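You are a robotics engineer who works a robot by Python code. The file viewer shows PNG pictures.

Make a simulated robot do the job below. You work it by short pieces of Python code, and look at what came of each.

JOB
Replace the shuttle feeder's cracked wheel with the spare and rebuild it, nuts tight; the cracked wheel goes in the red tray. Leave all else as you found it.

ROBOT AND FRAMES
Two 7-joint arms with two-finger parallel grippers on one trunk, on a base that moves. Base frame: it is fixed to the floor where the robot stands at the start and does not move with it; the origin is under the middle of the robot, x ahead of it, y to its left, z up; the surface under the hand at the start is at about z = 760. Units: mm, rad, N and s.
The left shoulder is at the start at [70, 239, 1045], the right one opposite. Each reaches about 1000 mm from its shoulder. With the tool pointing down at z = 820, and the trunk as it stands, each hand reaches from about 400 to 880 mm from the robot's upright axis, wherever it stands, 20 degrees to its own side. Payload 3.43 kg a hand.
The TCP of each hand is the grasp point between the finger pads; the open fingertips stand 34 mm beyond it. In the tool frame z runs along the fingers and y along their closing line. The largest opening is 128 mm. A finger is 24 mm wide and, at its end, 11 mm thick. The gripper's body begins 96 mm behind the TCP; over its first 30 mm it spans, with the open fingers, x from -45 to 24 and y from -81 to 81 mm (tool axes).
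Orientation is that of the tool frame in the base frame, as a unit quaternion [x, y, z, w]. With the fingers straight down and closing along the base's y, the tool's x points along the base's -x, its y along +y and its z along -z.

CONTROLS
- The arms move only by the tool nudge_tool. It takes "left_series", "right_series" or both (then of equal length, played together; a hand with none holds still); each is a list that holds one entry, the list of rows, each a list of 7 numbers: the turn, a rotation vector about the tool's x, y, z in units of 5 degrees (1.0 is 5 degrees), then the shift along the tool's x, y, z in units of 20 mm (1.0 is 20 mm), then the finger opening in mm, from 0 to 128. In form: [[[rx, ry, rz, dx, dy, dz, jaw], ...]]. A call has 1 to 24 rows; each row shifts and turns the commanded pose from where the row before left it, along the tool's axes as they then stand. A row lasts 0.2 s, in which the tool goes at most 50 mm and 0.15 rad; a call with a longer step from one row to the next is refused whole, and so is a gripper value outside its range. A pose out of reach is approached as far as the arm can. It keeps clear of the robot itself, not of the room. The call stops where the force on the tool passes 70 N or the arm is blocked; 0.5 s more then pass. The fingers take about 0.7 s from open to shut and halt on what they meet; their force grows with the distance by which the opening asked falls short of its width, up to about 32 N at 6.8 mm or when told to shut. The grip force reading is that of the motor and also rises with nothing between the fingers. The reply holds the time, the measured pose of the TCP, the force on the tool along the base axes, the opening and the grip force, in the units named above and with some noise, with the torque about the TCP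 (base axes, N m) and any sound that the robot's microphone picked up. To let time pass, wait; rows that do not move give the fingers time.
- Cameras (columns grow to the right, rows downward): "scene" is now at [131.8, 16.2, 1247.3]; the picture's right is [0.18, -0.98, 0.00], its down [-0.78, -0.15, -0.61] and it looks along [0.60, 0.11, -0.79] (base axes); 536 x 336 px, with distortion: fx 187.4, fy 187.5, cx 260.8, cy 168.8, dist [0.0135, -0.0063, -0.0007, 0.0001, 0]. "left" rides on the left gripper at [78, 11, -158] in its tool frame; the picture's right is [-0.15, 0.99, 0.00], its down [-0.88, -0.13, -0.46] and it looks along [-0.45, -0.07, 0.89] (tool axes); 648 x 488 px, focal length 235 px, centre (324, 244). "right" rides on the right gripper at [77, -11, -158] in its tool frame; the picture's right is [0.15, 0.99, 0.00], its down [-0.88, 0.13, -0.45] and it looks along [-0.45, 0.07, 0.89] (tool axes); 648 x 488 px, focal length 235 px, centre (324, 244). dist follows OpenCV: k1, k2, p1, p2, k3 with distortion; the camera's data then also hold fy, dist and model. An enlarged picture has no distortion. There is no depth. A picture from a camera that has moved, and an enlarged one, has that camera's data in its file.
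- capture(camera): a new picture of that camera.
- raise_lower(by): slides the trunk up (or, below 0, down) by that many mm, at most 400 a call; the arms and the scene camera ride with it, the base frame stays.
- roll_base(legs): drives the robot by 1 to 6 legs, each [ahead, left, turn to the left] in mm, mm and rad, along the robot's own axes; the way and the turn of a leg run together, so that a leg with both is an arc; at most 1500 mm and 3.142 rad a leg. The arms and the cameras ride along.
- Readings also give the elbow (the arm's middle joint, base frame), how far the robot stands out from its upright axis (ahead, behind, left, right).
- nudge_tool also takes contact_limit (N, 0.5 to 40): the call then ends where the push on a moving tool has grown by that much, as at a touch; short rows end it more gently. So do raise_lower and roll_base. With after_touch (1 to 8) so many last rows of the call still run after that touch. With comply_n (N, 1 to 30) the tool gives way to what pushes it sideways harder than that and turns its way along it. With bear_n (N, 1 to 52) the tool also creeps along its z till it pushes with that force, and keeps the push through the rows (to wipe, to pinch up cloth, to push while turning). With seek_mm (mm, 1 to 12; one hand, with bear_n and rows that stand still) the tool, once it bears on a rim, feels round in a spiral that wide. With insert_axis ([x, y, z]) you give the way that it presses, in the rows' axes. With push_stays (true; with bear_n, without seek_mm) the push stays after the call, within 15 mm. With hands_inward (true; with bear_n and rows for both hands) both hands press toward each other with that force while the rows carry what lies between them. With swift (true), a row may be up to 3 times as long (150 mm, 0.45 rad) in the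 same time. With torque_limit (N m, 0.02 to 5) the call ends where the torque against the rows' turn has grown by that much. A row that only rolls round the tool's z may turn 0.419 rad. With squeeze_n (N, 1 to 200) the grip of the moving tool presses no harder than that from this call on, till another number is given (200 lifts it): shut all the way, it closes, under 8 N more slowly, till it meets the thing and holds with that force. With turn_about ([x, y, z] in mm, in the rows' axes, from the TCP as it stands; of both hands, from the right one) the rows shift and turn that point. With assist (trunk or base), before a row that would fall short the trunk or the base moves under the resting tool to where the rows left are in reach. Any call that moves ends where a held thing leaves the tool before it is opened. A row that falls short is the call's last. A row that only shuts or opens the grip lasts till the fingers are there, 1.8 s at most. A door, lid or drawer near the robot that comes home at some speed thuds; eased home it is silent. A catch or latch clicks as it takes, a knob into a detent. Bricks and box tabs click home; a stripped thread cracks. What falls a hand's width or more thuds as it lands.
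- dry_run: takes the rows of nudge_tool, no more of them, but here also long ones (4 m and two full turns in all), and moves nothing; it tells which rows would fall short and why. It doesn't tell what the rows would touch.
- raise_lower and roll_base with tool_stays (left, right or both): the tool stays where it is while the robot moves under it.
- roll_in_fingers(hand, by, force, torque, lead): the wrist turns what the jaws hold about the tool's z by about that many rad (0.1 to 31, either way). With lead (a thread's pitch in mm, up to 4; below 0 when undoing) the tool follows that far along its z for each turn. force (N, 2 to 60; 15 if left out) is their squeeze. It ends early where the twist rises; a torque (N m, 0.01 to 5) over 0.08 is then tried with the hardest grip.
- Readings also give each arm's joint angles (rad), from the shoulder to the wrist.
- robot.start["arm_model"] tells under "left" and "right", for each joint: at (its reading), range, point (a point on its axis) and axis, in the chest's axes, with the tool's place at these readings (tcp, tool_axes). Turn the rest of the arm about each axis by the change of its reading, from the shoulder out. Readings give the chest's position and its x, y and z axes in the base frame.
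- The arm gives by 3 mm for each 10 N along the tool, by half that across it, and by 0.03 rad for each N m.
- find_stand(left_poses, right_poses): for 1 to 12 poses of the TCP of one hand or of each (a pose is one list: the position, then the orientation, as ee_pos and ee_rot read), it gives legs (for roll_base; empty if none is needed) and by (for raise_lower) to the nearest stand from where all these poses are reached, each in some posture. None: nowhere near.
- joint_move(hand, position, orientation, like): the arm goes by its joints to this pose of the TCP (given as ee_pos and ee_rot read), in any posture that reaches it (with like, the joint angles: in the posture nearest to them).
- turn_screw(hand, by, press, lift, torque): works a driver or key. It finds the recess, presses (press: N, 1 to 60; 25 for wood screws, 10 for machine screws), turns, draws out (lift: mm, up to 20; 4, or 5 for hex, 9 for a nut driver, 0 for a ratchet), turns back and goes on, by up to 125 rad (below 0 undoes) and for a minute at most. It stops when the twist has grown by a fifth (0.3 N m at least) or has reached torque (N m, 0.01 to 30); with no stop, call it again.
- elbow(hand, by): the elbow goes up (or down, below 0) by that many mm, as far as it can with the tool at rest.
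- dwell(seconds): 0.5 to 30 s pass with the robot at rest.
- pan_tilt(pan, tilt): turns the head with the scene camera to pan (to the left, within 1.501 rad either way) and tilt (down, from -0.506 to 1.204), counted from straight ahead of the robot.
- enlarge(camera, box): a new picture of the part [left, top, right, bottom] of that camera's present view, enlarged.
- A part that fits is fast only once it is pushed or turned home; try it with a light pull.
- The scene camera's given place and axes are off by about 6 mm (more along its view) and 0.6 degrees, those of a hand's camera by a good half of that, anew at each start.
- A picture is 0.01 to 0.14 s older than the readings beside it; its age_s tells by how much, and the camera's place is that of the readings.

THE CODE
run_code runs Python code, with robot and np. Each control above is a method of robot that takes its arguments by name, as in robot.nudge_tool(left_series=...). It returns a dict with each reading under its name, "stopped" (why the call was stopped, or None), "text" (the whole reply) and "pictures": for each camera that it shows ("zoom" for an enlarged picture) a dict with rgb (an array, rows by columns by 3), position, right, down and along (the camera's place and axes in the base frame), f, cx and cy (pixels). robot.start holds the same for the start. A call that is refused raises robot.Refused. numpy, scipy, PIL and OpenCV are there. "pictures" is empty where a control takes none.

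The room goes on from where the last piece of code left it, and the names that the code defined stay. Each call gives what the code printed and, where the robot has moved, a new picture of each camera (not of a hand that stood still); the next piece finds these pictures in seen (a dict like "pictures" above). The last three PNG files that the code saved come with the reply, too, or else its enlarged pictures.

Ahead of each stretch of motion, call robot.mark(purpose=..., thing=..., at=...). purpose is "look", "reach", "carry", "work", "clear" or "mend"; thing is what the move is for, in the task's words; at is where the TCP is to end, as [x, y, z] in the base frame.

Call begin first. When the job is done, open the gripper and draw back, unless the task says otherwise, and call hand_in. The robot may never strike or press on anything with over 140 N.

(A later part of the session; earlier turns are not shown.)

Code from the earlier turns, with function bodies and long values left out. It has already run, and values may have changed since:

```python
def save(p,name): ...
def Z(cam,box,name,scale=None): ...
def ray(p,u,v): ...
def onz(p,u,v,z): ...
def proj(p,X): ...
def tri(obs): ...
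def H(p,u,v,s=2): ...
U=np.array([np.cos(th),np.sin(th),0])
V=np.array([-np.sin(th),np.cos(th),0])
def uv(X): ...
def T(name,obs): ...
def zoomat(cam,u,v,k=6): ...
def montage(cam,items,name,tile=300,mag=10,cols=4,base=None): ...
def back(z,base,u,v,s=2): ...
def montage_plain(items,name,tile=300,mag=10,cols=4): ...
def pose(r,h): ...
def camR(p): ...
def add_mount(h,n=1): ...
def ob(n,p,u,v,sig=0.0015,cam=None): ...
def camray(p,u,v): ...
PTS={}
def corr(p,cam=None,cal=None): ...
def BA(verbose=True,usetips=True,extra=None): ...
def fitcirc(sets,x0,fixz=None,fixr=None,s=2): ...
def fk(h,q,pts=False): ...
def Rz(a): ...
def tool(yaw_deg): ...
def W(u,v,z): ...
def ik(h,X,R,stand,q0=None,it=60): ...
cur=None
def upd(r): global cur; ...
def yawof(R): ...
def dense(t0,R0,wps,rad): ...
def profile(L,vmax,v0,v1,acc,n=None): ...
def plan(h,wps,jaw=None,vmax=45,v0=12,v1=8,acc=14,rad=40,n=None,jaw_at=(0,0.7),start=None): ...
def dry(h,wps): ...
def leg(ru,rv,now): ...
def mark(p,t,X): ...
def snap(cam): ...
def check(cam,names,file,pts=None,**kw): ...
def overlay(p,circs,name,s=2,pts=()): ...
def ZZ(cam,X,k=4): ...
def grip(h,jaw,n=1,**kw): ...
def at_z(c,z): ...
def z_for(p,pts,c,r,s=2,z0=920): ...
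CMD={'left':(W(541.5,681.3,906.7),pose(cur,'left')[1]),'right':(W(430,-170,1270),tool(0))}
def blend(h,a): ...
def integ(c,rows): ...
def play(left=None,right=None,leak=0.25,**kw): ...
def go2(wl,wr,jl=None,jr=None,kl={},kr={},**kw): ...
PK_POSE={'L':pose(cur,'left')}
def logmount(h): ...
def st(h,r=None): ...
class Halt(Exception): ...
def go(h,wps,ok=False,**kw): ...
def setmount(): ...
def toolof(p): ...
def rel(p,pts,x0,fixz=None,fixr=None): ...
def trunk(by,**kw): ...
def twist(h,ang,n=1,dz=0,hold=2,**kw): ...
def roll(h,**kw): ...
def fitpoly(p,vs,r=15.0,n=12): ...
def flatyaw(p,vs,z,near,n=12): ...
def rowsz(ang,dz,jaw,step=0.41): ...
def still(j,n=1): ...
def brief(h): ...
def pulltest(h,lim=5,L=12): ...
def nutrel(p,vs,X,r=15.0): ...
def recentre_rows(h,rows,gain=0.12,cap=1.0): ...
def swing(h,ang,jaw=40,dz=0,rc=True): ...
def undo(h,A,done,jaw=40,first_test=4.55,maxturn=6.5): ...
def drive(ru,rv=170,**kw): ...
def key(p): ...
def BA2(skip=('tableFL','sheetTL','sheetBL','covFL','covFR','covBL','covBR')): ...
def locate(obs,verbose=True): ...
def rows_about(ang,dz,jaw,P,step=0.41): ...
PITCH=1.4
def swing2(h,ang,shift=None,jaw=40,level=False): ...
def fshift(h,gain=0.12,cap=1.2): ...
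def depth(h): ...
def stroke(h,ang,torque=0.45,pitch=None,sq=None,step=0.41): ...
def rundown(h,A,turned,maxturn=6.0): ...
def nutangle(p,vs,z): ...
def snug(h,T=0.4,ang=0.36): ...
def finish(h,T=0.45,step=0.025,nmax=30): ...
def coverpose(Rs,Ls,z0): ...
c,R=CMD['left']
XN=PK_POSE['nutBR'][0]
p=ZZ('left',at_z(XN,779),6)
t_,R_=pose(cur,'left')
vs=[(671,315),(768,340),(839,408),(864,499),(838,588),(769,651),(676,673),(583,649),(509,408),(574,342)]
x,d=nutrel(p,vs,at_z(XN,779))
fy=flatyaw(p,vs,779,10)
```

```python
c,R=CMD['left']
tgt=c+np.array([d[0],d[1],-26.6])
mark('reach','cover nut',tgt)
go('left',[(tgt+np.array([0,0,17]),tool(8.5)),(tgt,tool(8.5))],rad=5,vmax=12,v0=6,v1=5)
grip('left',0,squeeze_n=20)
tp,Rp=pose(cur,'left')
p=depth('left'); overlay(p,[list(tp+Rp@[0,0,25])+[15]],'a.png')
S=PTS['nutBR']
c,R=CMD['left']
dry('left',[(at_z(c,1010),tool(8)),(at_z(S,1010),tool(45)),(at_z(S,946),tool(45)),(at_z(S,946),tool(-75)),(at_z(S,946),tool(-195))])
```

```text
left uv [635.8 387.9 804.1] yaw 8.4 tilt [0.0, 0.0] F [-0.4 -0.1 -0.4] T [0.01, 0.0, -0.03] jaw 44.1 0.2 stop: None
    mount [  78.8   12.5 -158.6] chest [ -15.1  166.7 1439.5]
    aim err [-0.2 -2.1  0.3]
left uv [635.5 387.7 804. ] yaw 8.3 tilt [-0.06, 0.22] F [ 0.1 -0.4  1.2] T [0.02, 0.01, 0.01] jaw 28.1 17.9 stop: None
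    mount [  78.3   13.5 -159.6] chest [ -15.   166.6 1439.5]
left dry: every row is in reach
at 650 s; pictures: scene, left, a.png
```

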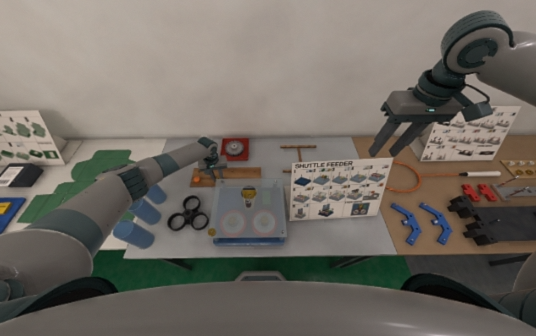

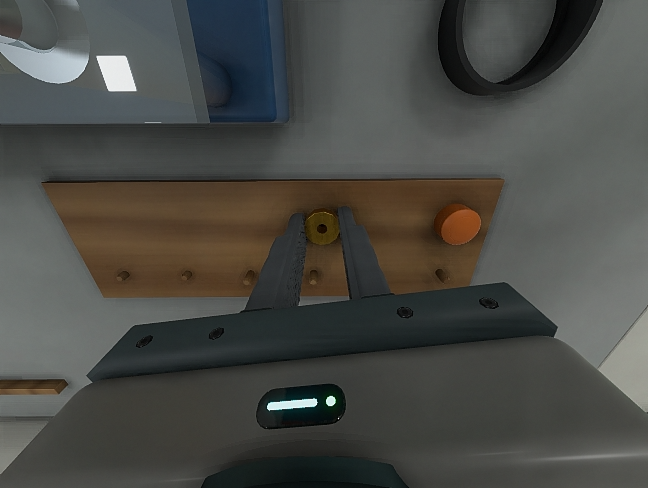

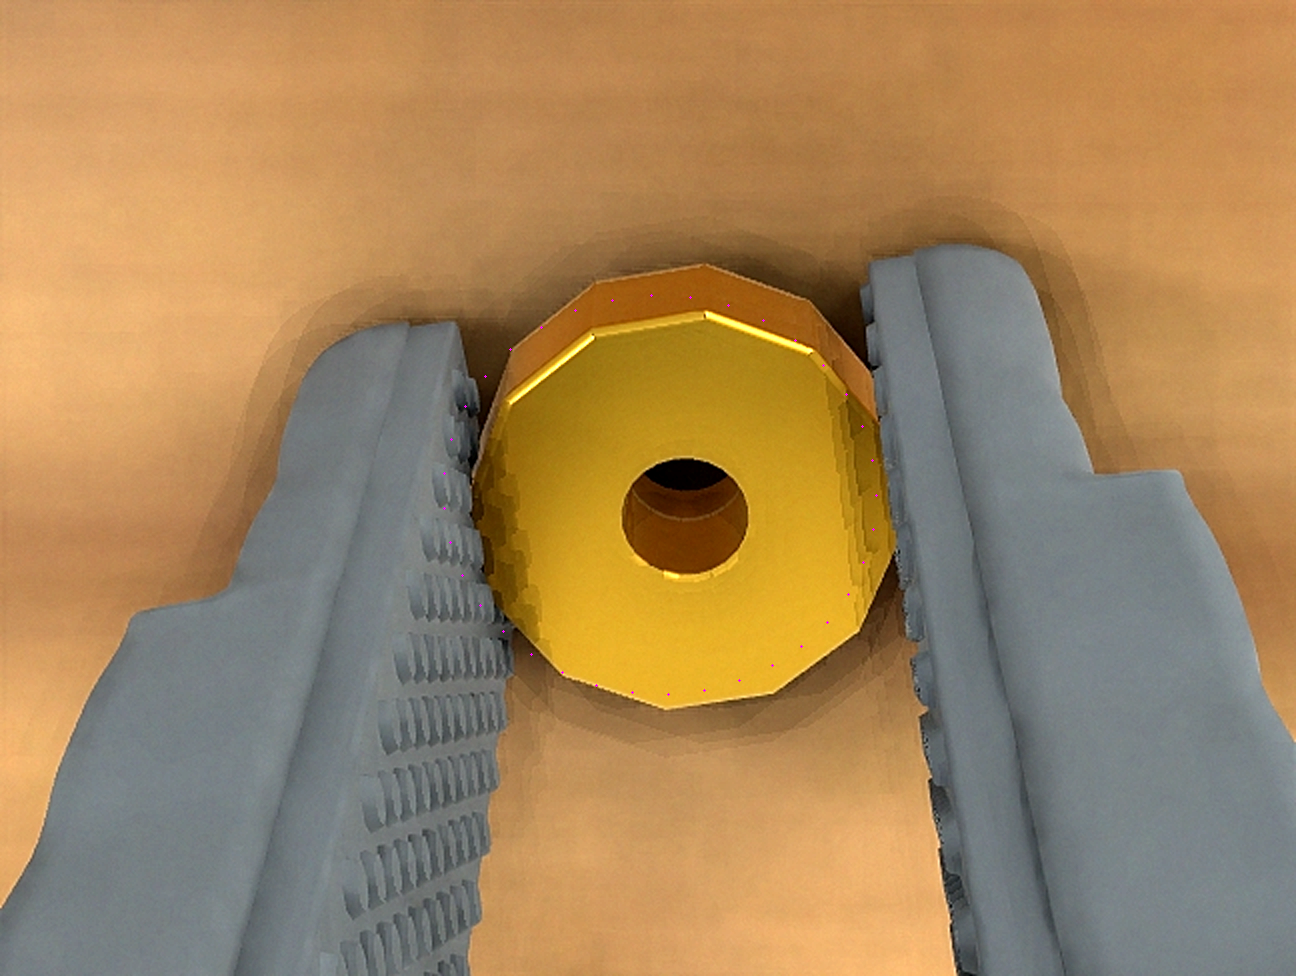

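```python
mark('carry','cover nut',at_z(S,946))
go('left',[(at_z(c,1005),tool(8.5)),(at_z(S,1005),tool(45)),(at_z(S,967),tool(45))],rad=45)
tp,Rp=pose(cur,'left')
p=depth('left'); overlay(p,[list(tp+Rp@[0,0,25])+[15]],'a.png')
m=check('left',['nutBR','studBL','pin','shaftL','shaftR','studFR','nutFL','peg6','boardBR'],'b.png',mag=8)
print(list(m.keys()))
```

```text
left uv [539.5  93.6 968. ] yaw 44.5 tilt [0.13, -0.19] F [-0.9 -0.2 -0.2] T [0.0, 0.01, 0.01] jaw 28.1 18.1 stop: None
    mount [  79.    11.6 -159.9] chest [ -15.8  166.3 1440.5]
    aim err [-1.9 -1.4  1. ]
['nutBR', 'studBL', 'pin', 'shaftL', 'shaftR', 'peg6', 'boardBR']
at 653 s; pictures: scene, left, a.png, b.png
```

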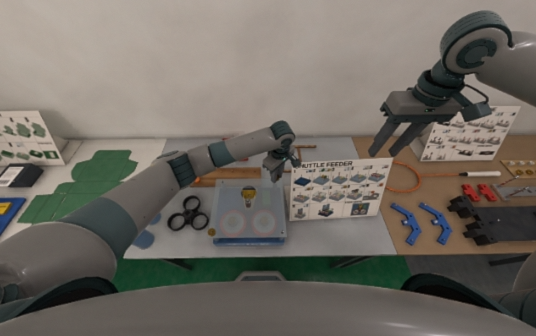

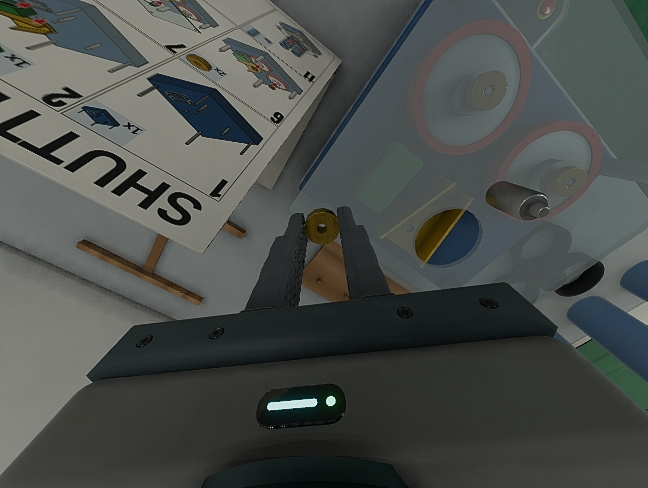

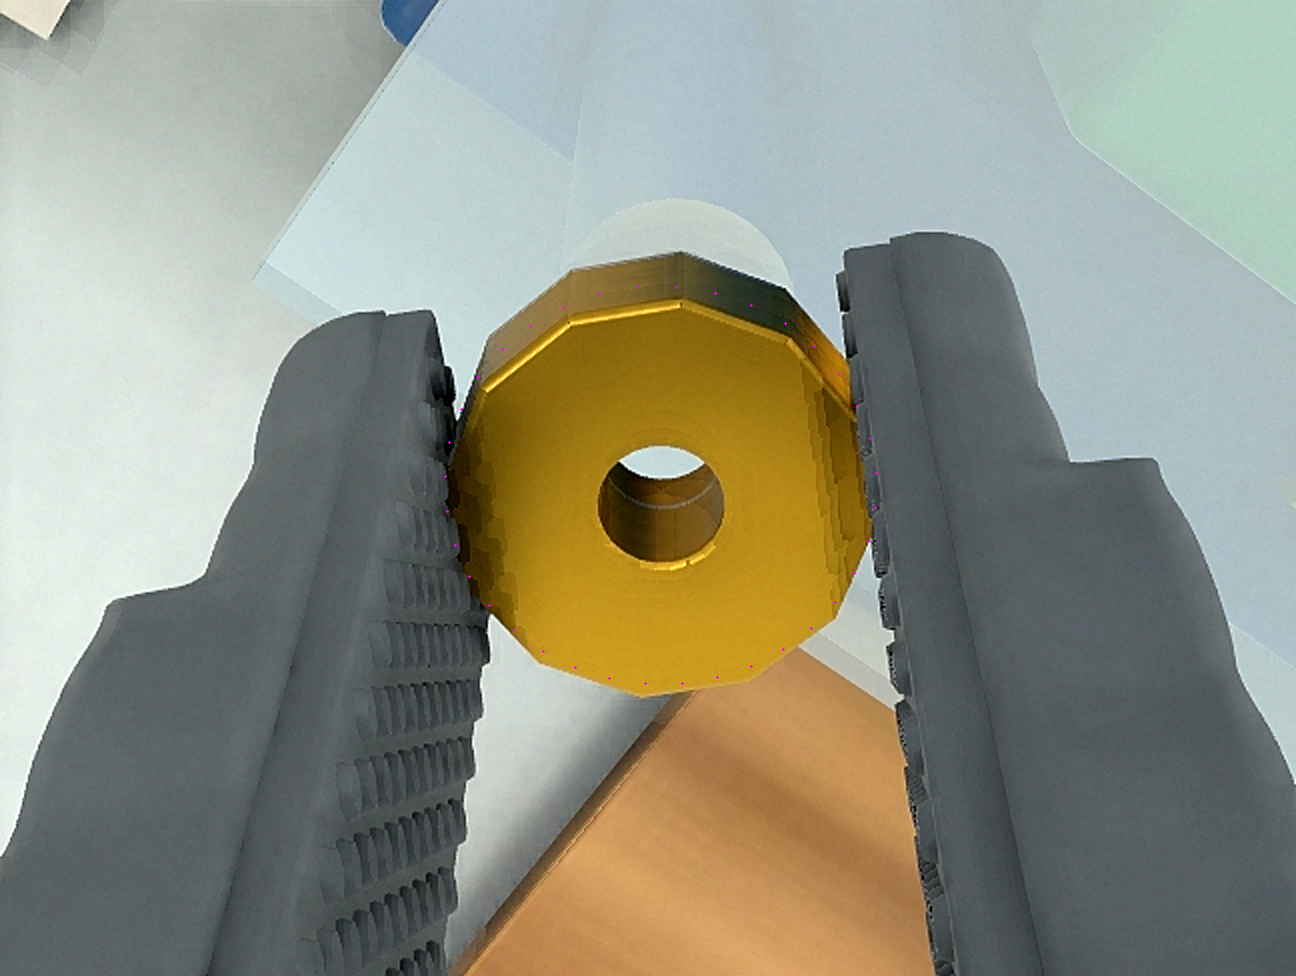

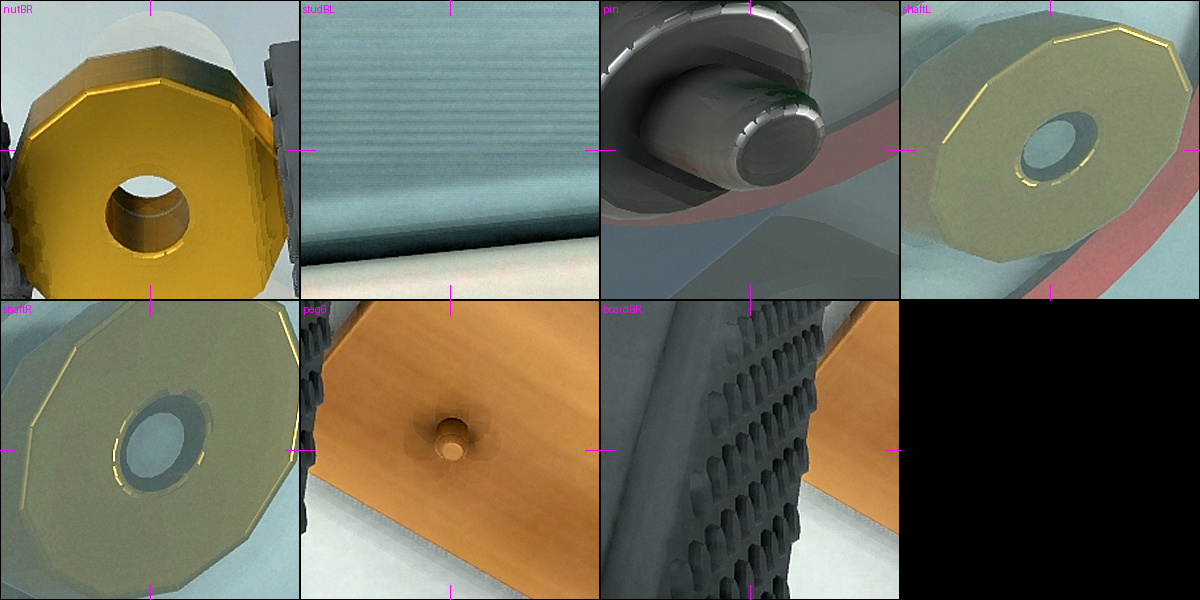

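```python
fix=locate([('peg6',m['peg6'],452,451),('shaftL',m['shaftL'],1049,145),('shaftR',m['shaftR'],155,444)])
vs=[(570,321),(681,299),(788,338),(836,617),(751,681),(643,696),(540,663),(483,388)]
x,d=rel(p,vs,list(tp+Rp@[0,0,25])+[15],fixr=15)
OFFN=toolof(p)[1].T@d
x2,d2=rel(fix(p),vs,list(tp+Rp@[0,0,25])+[15],fixr=15)
print('nut - stud',uv(x2[:3]-S), 'OFFN',OFFN)
post=[(577,256),(600,228),(635,206),(677,198),(720,206),(760,231),(785,268)]
x4,d4=rel(fix(p),post,list(at_z(S,903))+[10],fixz=902.5)
print('nut-post',uv(x2[:3]-x4[:3]))
o,dd=ray(corr(fix(m['pin'])),778,146); print('pin',uv(o+dd*(956.5-o[2])/dd[2]))
overlay(fix(p),[list(S)+[4],list(at_z(S,902.5))+[10],list(x2[:3])+[4.3]],'a.png')
print(uv(CMD['left'][0]))
```

```text
locate shift [ 0.7 -0.1  0. ] rot [0.05, 0.07, -0.06] res [0.21, 0.33, 0.27]
fit [540.   94.1 943.7] r 15.0 res 0.15 tool at [538.8  93.  968.4] in tool [-1.6  0.  24.7]
fit [540.5  94.  943.6] r 15.0 res 0.14 tool at [539.4  92.9 968.3] in tool [-1.6  0.  24.7]
nut - stud [-0.8 -1.1 22.4] OFFN [-1.6  0.  24.7]
fit [540.2  94.8 902.5] r 9.4 res 0.03 tool at [539.4  92.9 968.3] in tool [-2.   1.  65.8]
nut-post [ 0.4 -0.9 41.1]
pin [427.3 216.5 956.5]
[540.9  94.7 967.2]
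at 653 s; pictures: a.png
```

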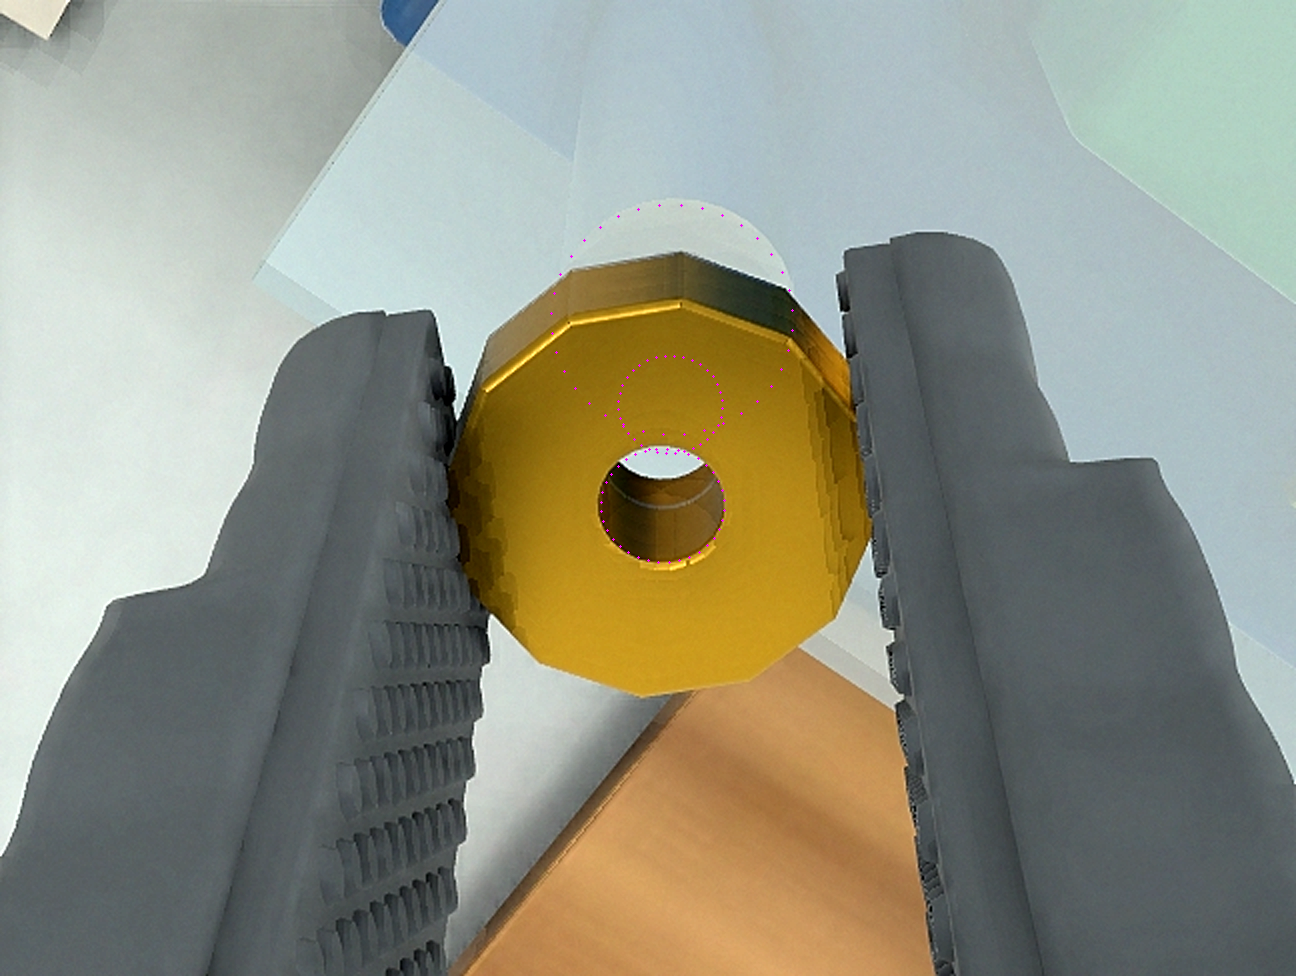

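```python
c,R=CMD['left']
c2=c+0.3*U+0.6*V
go('left',[(at_z(c2,963),R),(at_z(c2,947),R)],rad=0.5,vmax=2,v0=2,v1=1.5,acc=0.3,contact_limit=4,ok=True)
play(left=still(0,2),leak=0); brief('left')
tp,Rp=pose(cur,'left')
p=depth('left'); overlay(p,[],'a.png')
m=check('left',['shaftL','shaftR','peg6'],'b.png',mag=8)
```

```text
left uv [541.4  96.1 950.4] yaw 45.0 tilt [-0.1, -0.06] F [-2.4 -0.5 -0.1] T [-0.05, 0.0, 0.0] jaw 26.8 18.4 stop: stopped in row 11 (left hand): the force on the tool changed by as much as was asked; the commanded pose now lies on the row's line, as far along as the tool got
    ["stopped in row 11 (left hand): the force on the tool changed by as much as was asked; the commanded pose now lies on the row's line, as far along as the tool got"]
    mount [  78.    12.2 -159. ] chest [ -17.   165.5 1439.9]
    aim err [0.2 0.8 3.4]
  t656 [541.4  96.1 950.4] yaw 45 tilt [-0.1, -0.1] meanF [-2.9  0.6 -0.8] Tz 0.0 jaw 26.8 elb 1186 j7 2.012  []
at 656 s; pictures: scene, left, a.png, b.png
```

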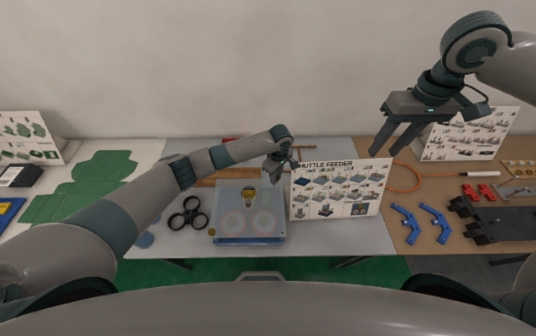

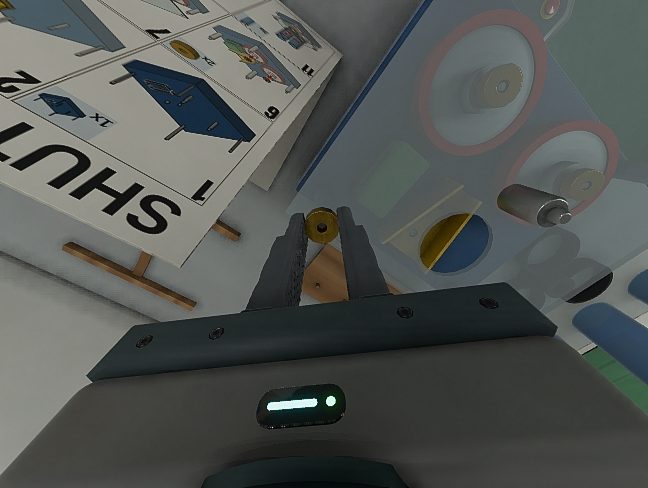

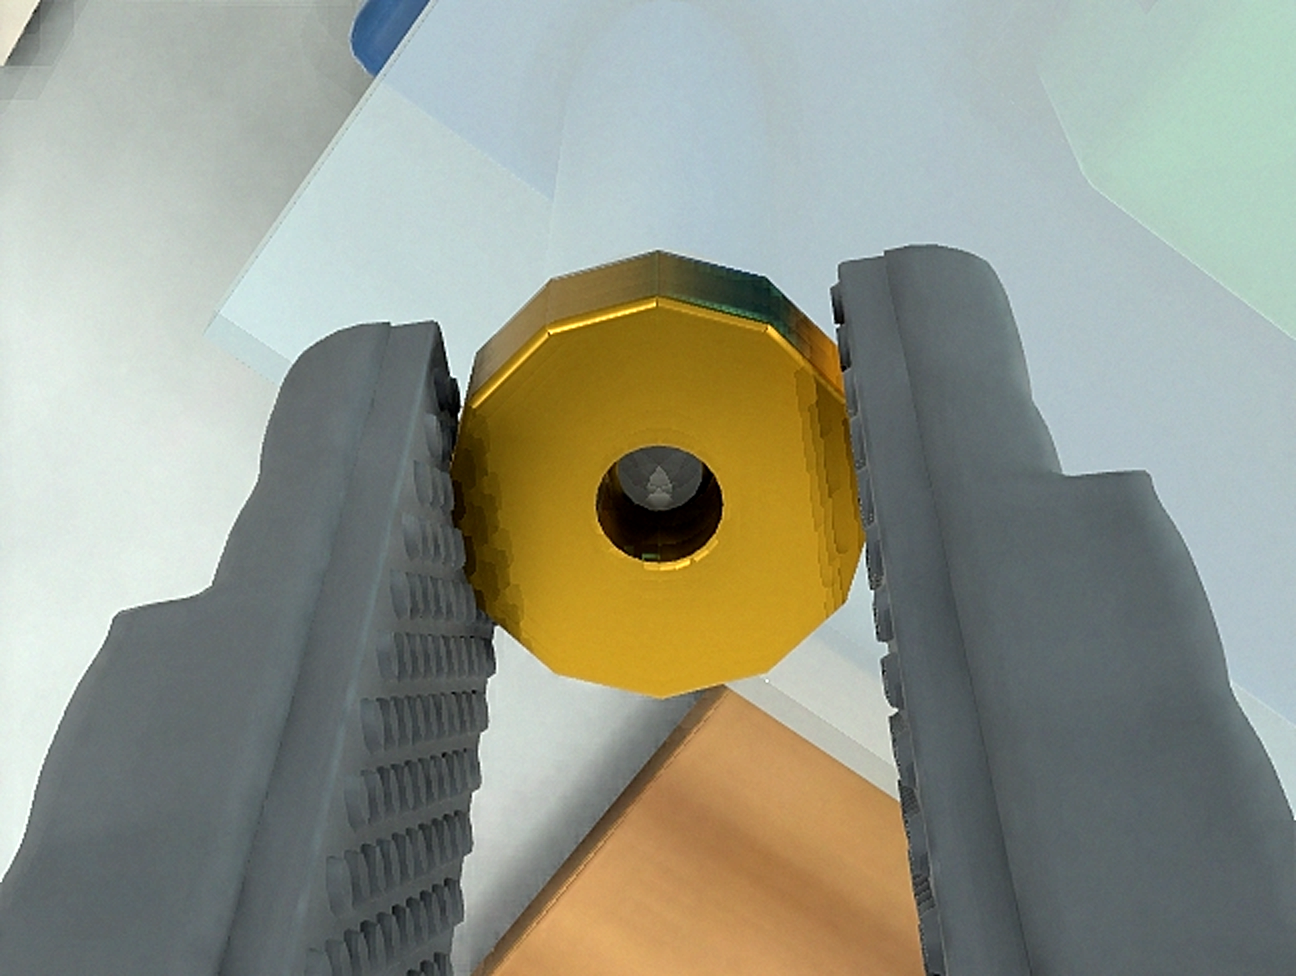

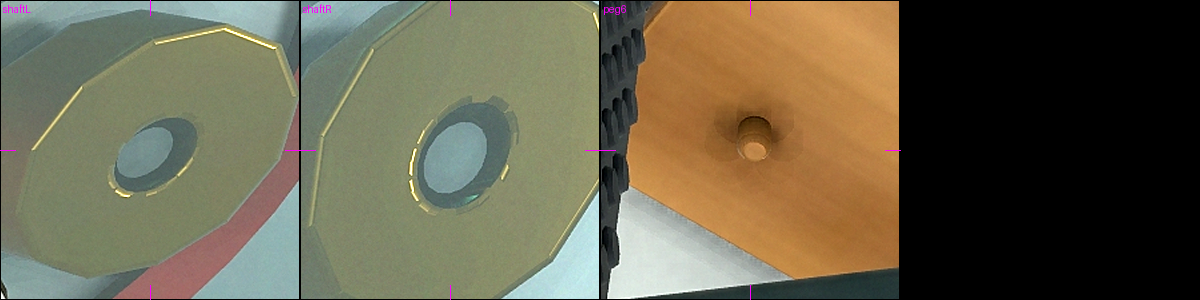

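```python
vs=[(548,331),(657,297),(769,325),(846,600),(770,673),(664,698),(556,674),(471,405)]
x,d=rel(p,vs,list(tp+Rp@[0,0,25])+[15],fixr=15)
OFFN=toolof(p)[1].T@d
mark('work','cover nut',at_z(S,945))
A=np.radians(240)
rows=[[0,0,0,0,0,0.8/20,0]]+rows_about(A,A/(2*np.pi)*PITCH,0,OFFN)+still(0,2)
r=play(left=rows,leak=0,torque_limit=0.3); brief('left')
if not r['stopped']:
    free=pulltest('left',lim=5,L=8); brief('left')
    if not free:
        turned=A
        sh=pose(cur,'left')[1]@np.array([OFFN[0],OFFN[1],0]); sh[2]=0
        A1=np.radians(234.5)
        swing2('left',-np.radians(245.5-30*0),sh) if False else swing2('left',-A,sh)
        r=stroke('left',A,torque=0.2,sq=15); turned+=r['turn']
        if not r['stopped']:
            turned=rundown('left',A,turned,5.6)
p=depth('left'); overlay(p,[],'a.png')
```

```text
fit [541.4  96.8 925. ] r 15.0 res 0.15 tool at [541.   96.3 949.8] in tool [-0.7  0.1 24.8]
  t659 [539.   94.2 950. ] yaw 165 tilt [-0.5, 0.2] meanF [-7.7  0.1  2.3] Tz 0.05 jaw 26.8 elb 1298 j7 -1.997  []
   pull: rose 0.0 held
  t660 [539.1  94.2 950. ] yaw 165 tilt [-0.6, 0.1] meanF [-4.2 -0.8  0.4] Tz 0.04 jaw 26.8 elb 1298 j7 -2.002 stopped in row 4 (left hand): the force on the tool changed by as much as was asked; the commanded pose now lies on the row's line, as far along as the tool got []
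  t668 [541.6  94.7 948. ] yaw 165 tilt [-0.3, -0.2] meanF [ 0.2 -4.1  0.2] Tz 0.06 jaw 27.3 elb 1297 j7 -2.0  []
  t676 [539.5  95.3 949.6] yaw 165 tilt [-0.7, 0.1] meanF [-4.2 -0.8 -0.1] Tz 0.01 jaw 28.8 elb 1300 j7 -1.995  []
  t684 [538.5  94.4 946.9] yaw 165 tilt [-0.3, -0.0] meanF [-4.2 -2.3  0.3] Tz 0.03 jaw 29.1 elb 1291 j7 -1.998  []
  t692 [539.7  94.7 945.6] yaw 165 tilt [-0.2, 0.1] meanF [-2.  -0.5  0.2] Tz 0.06 jaw 27.1 elb 1288 j7 -1.986  []
  t700 [540.   93.7 945. ] yaw 165 tilt [0.0, -0.1] meanF [-2.4 -0.6 -0.2] Tz 0.01 jaw 29.2 elb 1291 j7 -1.991  []
  t705 [540.3  95.3 944.3] yaw 2 tilt [-0.2, -0.0] meanF [ 0.1  1.2 -0.1] Tz -0.1 jaw 28.7 elb 1196 j7 1.293 stopped in row 4 (left hand): the torque grew by the amount asked; the commanded pose is now the measured one []
stopped after turns 4.122363780765145
at 705 s; pictures: scene, left, a.png
```

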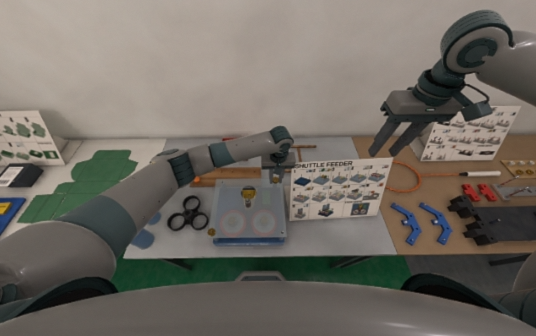

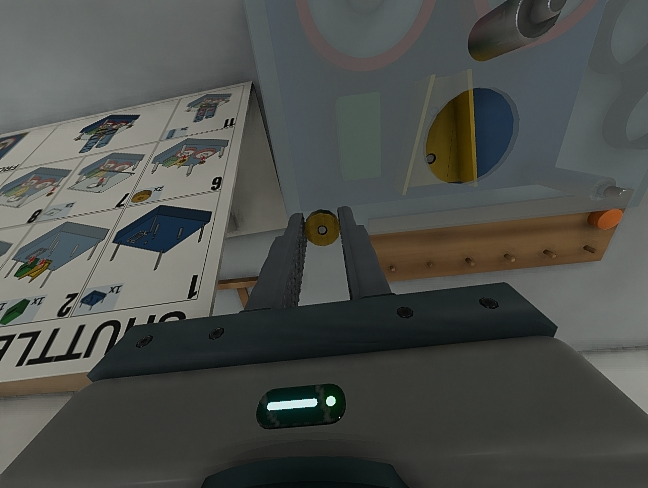

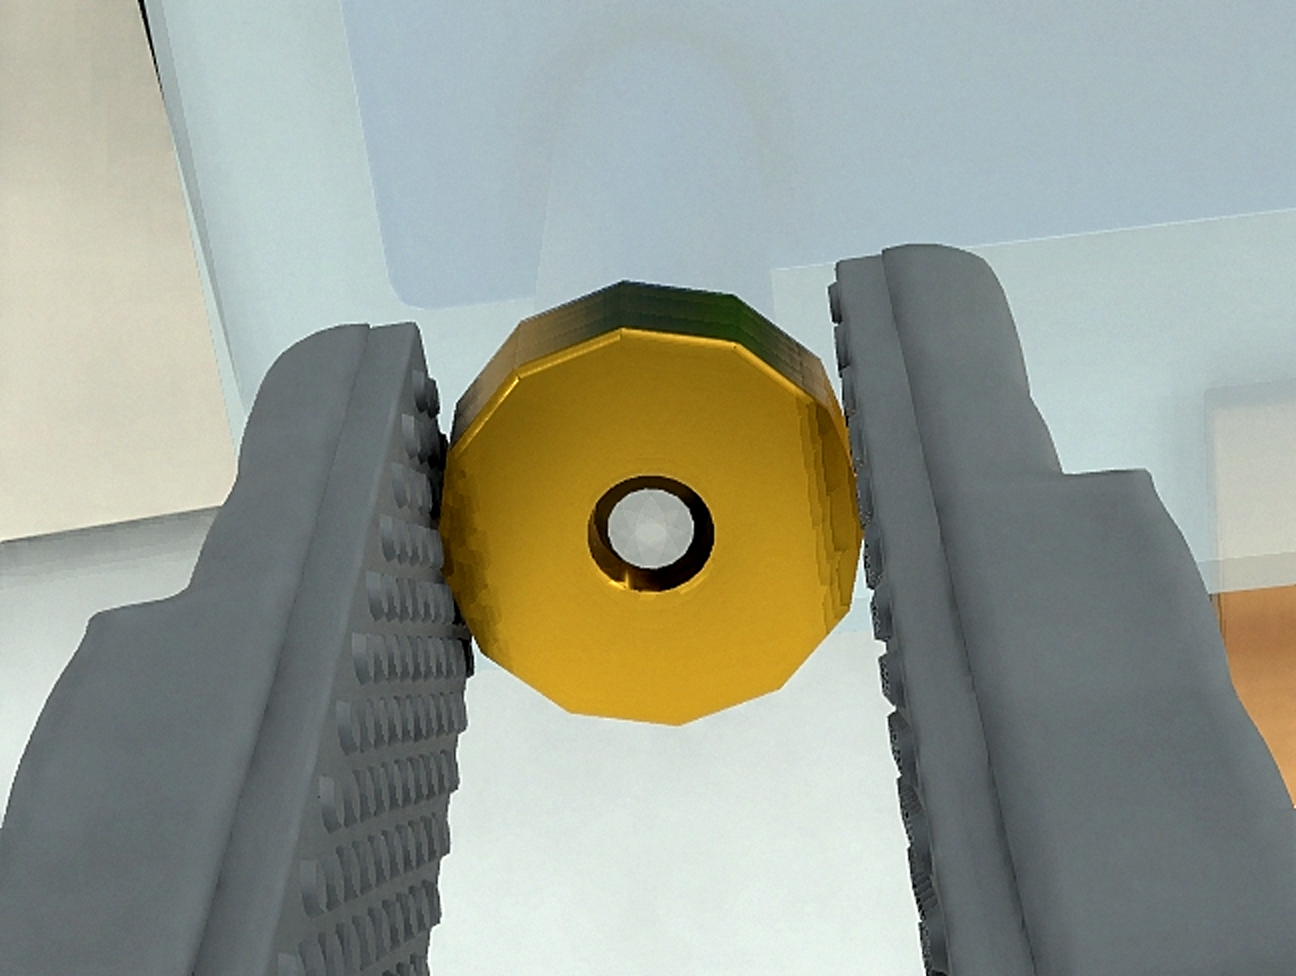

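```python
play(left=still(0,2),leak=0,squeeze_n=200); brief('left')
finish('left',T=0.64,step=0.03,nmax=30)
p=depth('left'); overlay(p,[],'a.png')
```

```text
t706 [540.3  95.3 944.3] yaw 2 tilt [-0.1, -0.0] meanF [-0.1  0.4  0. ] Tz -0.06 jaw 28.2 elb 1196 j7 1.3  []
[(np.float64(1.0), 0.04), (np.float64(-0.9), -0.02), (np.float64(-2.5), -0.03), (np.float64(-4.1), -0.04), (np.float64(-5.8), 0.13), (np.float64(-7.5), 0.17), (np.float64(-9.0), 0.14), (np.float64(-10.5), 0.17), (np.float64(-12.3), 0.18), (np.float64(-13.9), 0.24), (np.float64(-16.0), 0.25), (np.float64(-17.6), 0.23), (np.float64(-19.1), 0.25), (np.float64(-20.8), 0.31), (np.float64(-22.8), 0.28), (np.float64(-24.3), 0.25), (np.float64(-25.9), 0.32), (np.float64(-27.8), 0.28), (np.float64(-29.1), 0.42), (np.float64(-31.0), 0.44), (np.float64(-32.5), 0.51), (np.float64(-34.2), 0.54), (np.float64(-35.7), 0.54), (np.float64(-38.0), 0.35), (np.float64(-40.0), 0.35), (np.float64(-41.2), 0.55), (np.float64(-43.2), 0.49), (np.float64(-44.6), 0.54), (np.float64(-46.3), 0.53), (np.float64(-48.1), 0.44)]
  t723 [541.2  94.7 943.9] yaw -48 tilt [-0.0, -0.1] meanF [2.6 1.9 0.2] Tz 0.44 jaw 27.9 elb 1225 j7 0.48  []
at 723 s; pictures: scene, left, a.png
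```

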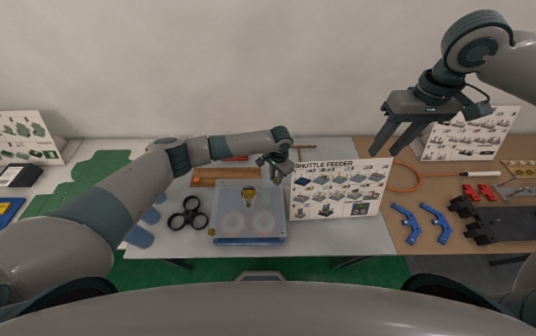

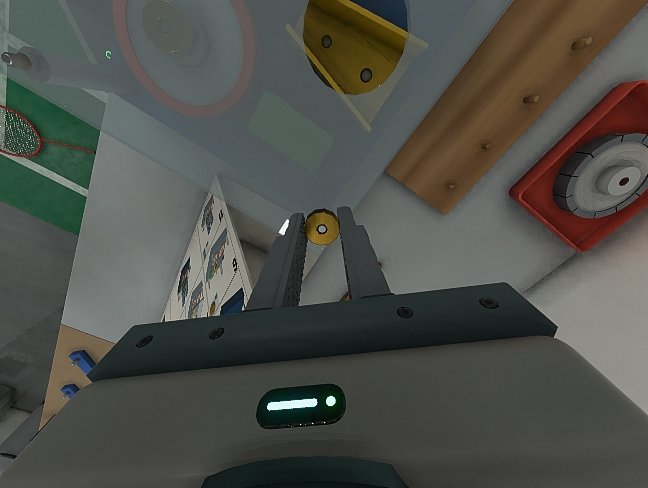

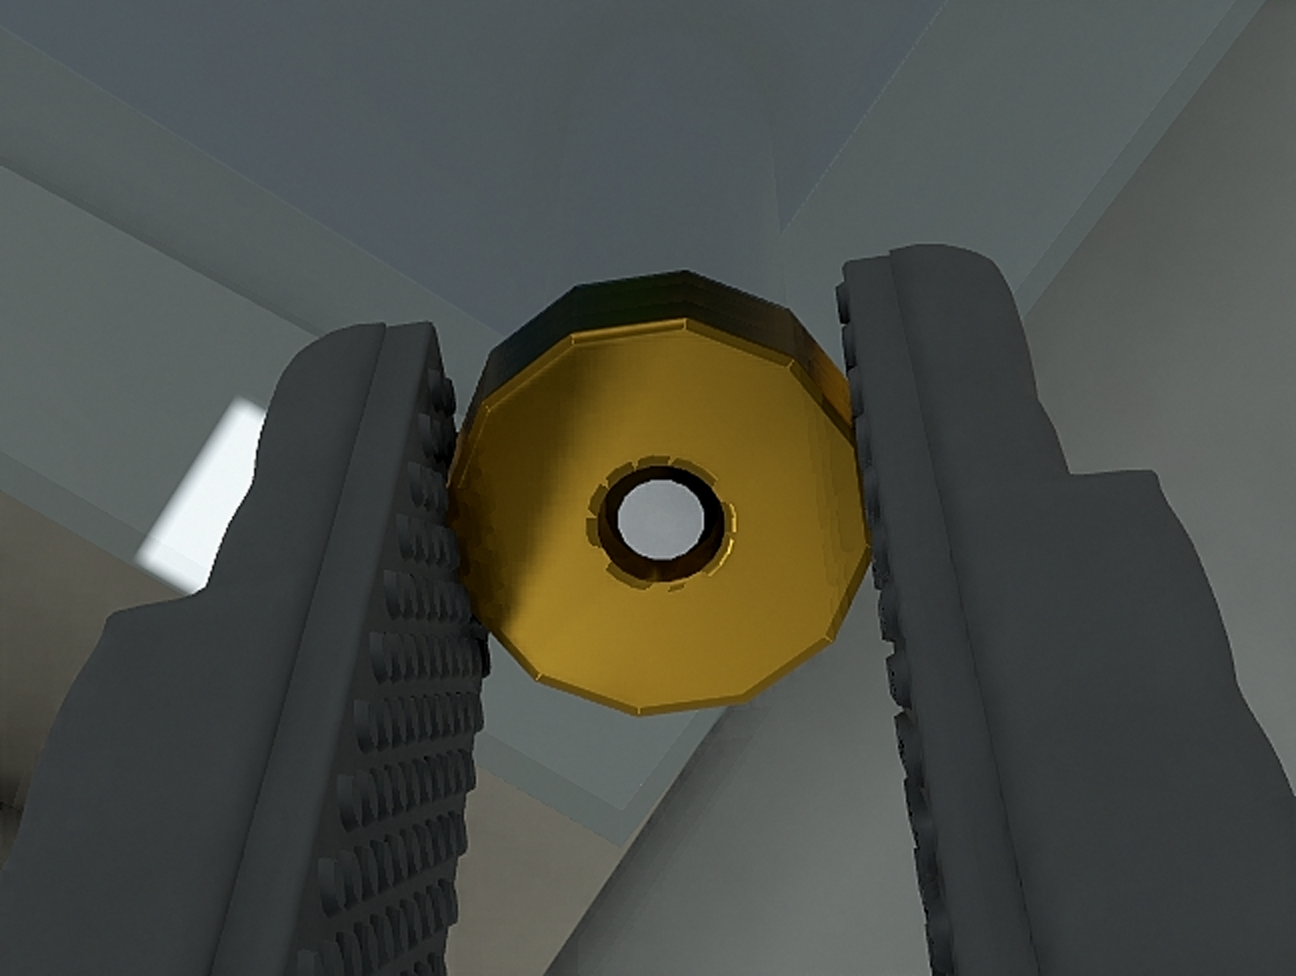

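```python
finish('left',T=0.63,step=0.04,nmax=10)
p=depth('left'); overlay(p,[],'a.png')
```

```text
[(np.float64(-50.3), 0.49), (np.float64(-52.7), 0.47), (np.float64(-54.9), 0.45), (np.float64(-57.1), 0.48), (np.float64(-59.5), 0.38), (np.float64(-61.9), 0.34), (np.float64(-64.6), 0.29), (np.float64(-66.6), 0.3), (np.float64(-69.1), 0.29), (np.float64(-71.3), 0.24)]
  t729 [540.5  94.5 944.5] yaw -71 tilt [0.1, -0.3] meanF [2.  1.  0.1] Tz 0.24 jaw 28.9 elb 1236 j7 0.094  []
at 729 s; pictures: scene, left, a.png
```

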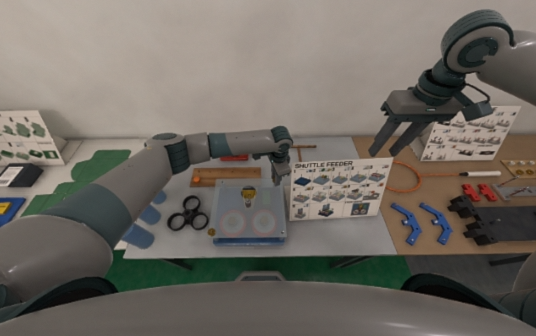

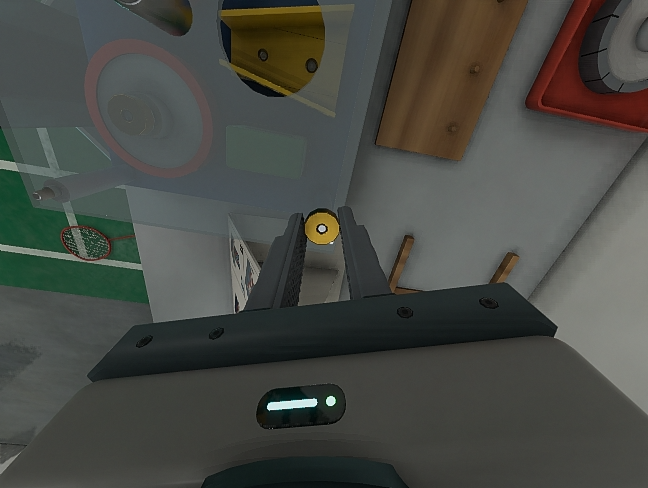

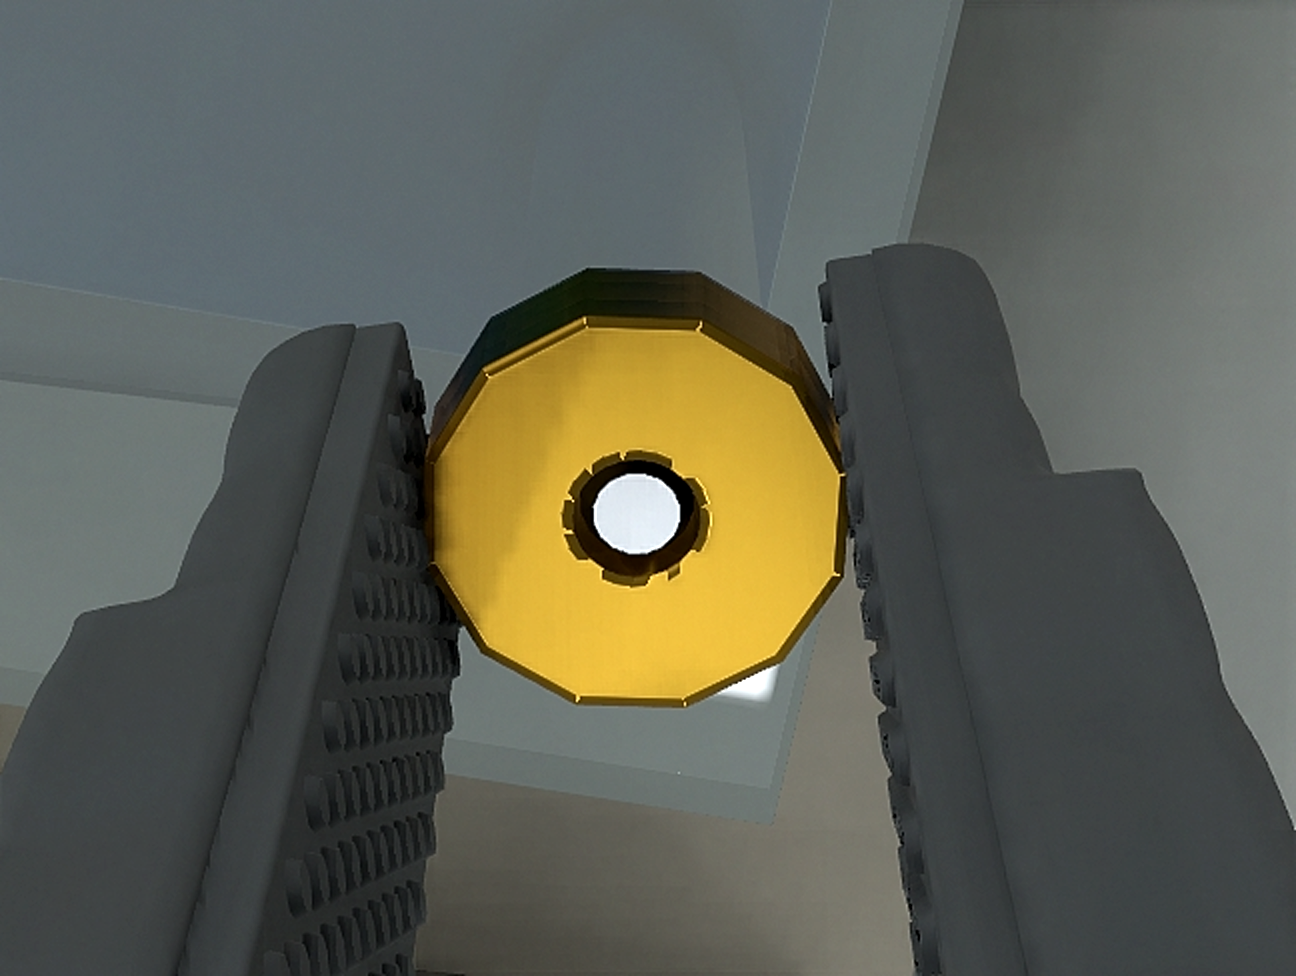

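```python
c,R=CMD['left']
mark('clear','cover nut',at_z(c,1005))
play(left=still(44),leak=0); brief('left')
t_,R_=pose(cur,'left'); print('cmd yaw',yawof(CMD['left'][1]),'meas',yawof(R_), uv(CMD['left'][0]-t_))
CMD['left']=(0.5*(t_+CMD['left'][0]),tool(yawof(R_)))
c,R=CMD['left']
XC=PK_POSE['car'][0]
dry('left',[(at_z(c,1020),R),(at_z(XC,1020),tool(0)),(at_z(XC,820),tool(0))])
mark('reach','carousel',at_z(XC,821))
go('left',[(at_z(c,1025),R),(at_z(XC,1025),tool(0)),(at_z(XC,862),tool(0))],rad=45,jaw=60,jaw_at=(0.35,0.8))
p=ZZ('left',at_z(XC,798),3)
overlay(p,[list(at_z(XC,798))+[20]],'a.png')
```

```text
t730 [539.   94.  945.4] yaw -72 tilt [0.2, -0.1] meanF [ 0.8  0.8 -0.4] Tz -0.02 jaw 43.9 elb 1234 j7 0.086  []
cmd yaw -72.56323660952498 meas -71.99530700099808 [ 1.2  0.8 -1. ]
left dry: every row is in reach
left uv [439.1 503.  861.2] yaw 0.1 tilt [0.04, -0.23] F [-0.2 -0.5 -0.2] T [0.0, 0.01, -0.02] jaw 59.6 0.0 stop: None
    mount [  77.9   12.4 -158.9] chest [ -16.9  168.  1438.4]
    aim err [-1.8 -1.2 -0.8]
at 735 s; pictures: scene, left, a.png
```

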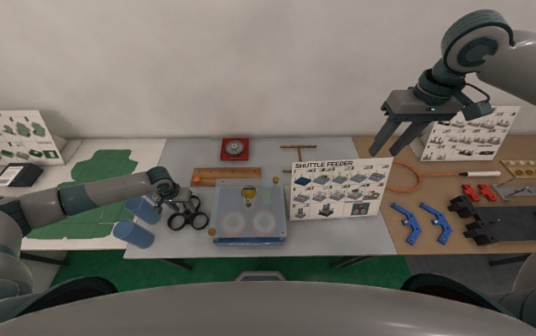

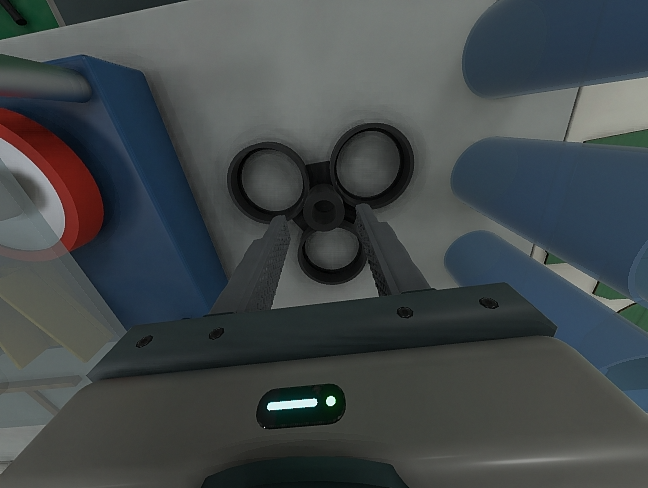

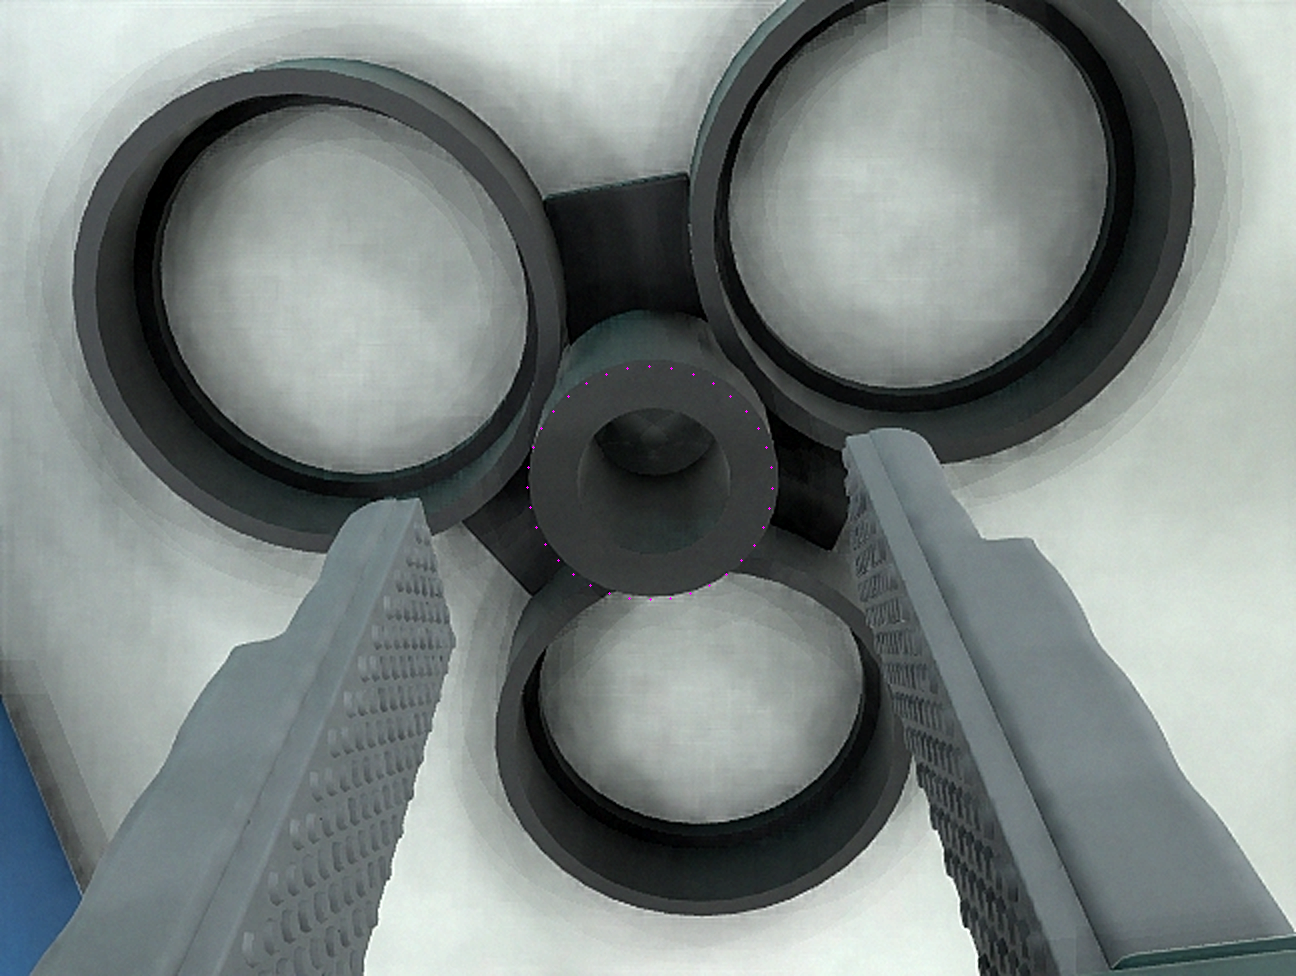

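```python
hub=[(530,478),(545,415),(590,374),(650,360),(715,373),(762,415),(777,478),(762,540),(715,582),(655,596),(590,580),(545,538)]
x,d=rel(p,hub,list(at_z(XC,798))+[20],fixr=20)
x,d=rel(p,hub,list(at_z(XC,798))+[20],fixz=798.5)
bore=[(577,483),(600,428),(653,408),(708,428),(731,480),(708,533),(655,554),(600,535)]
xb,db=rel(p,bore,list(at_z(XC,798))+[12],fixz=798.5)
print(uv(d),uv(CMD['left'][0]))
```

```text
fit [438.5 505.3 802.3] r 20.0 res 0.33 tool at [439.2 503.8 860.6] in tool [ 0.7  1.8 58.3]
fit [439.9 505.1 798.5] r 20.4 res 0.34 tool at [439.2 503.8 860.6] in tool [-0.6  1.6 62.1]
fit [440.  505.1 798.5] r 12.6 res 0.16 tool at [439.2 503.8 860.6] in tool [-0.7  1.6 62.1]
[  0.7   1.3 -62.1] [440.4 503.9 861.8]
at 735 s; pictures: none, as the robot has not moved
```

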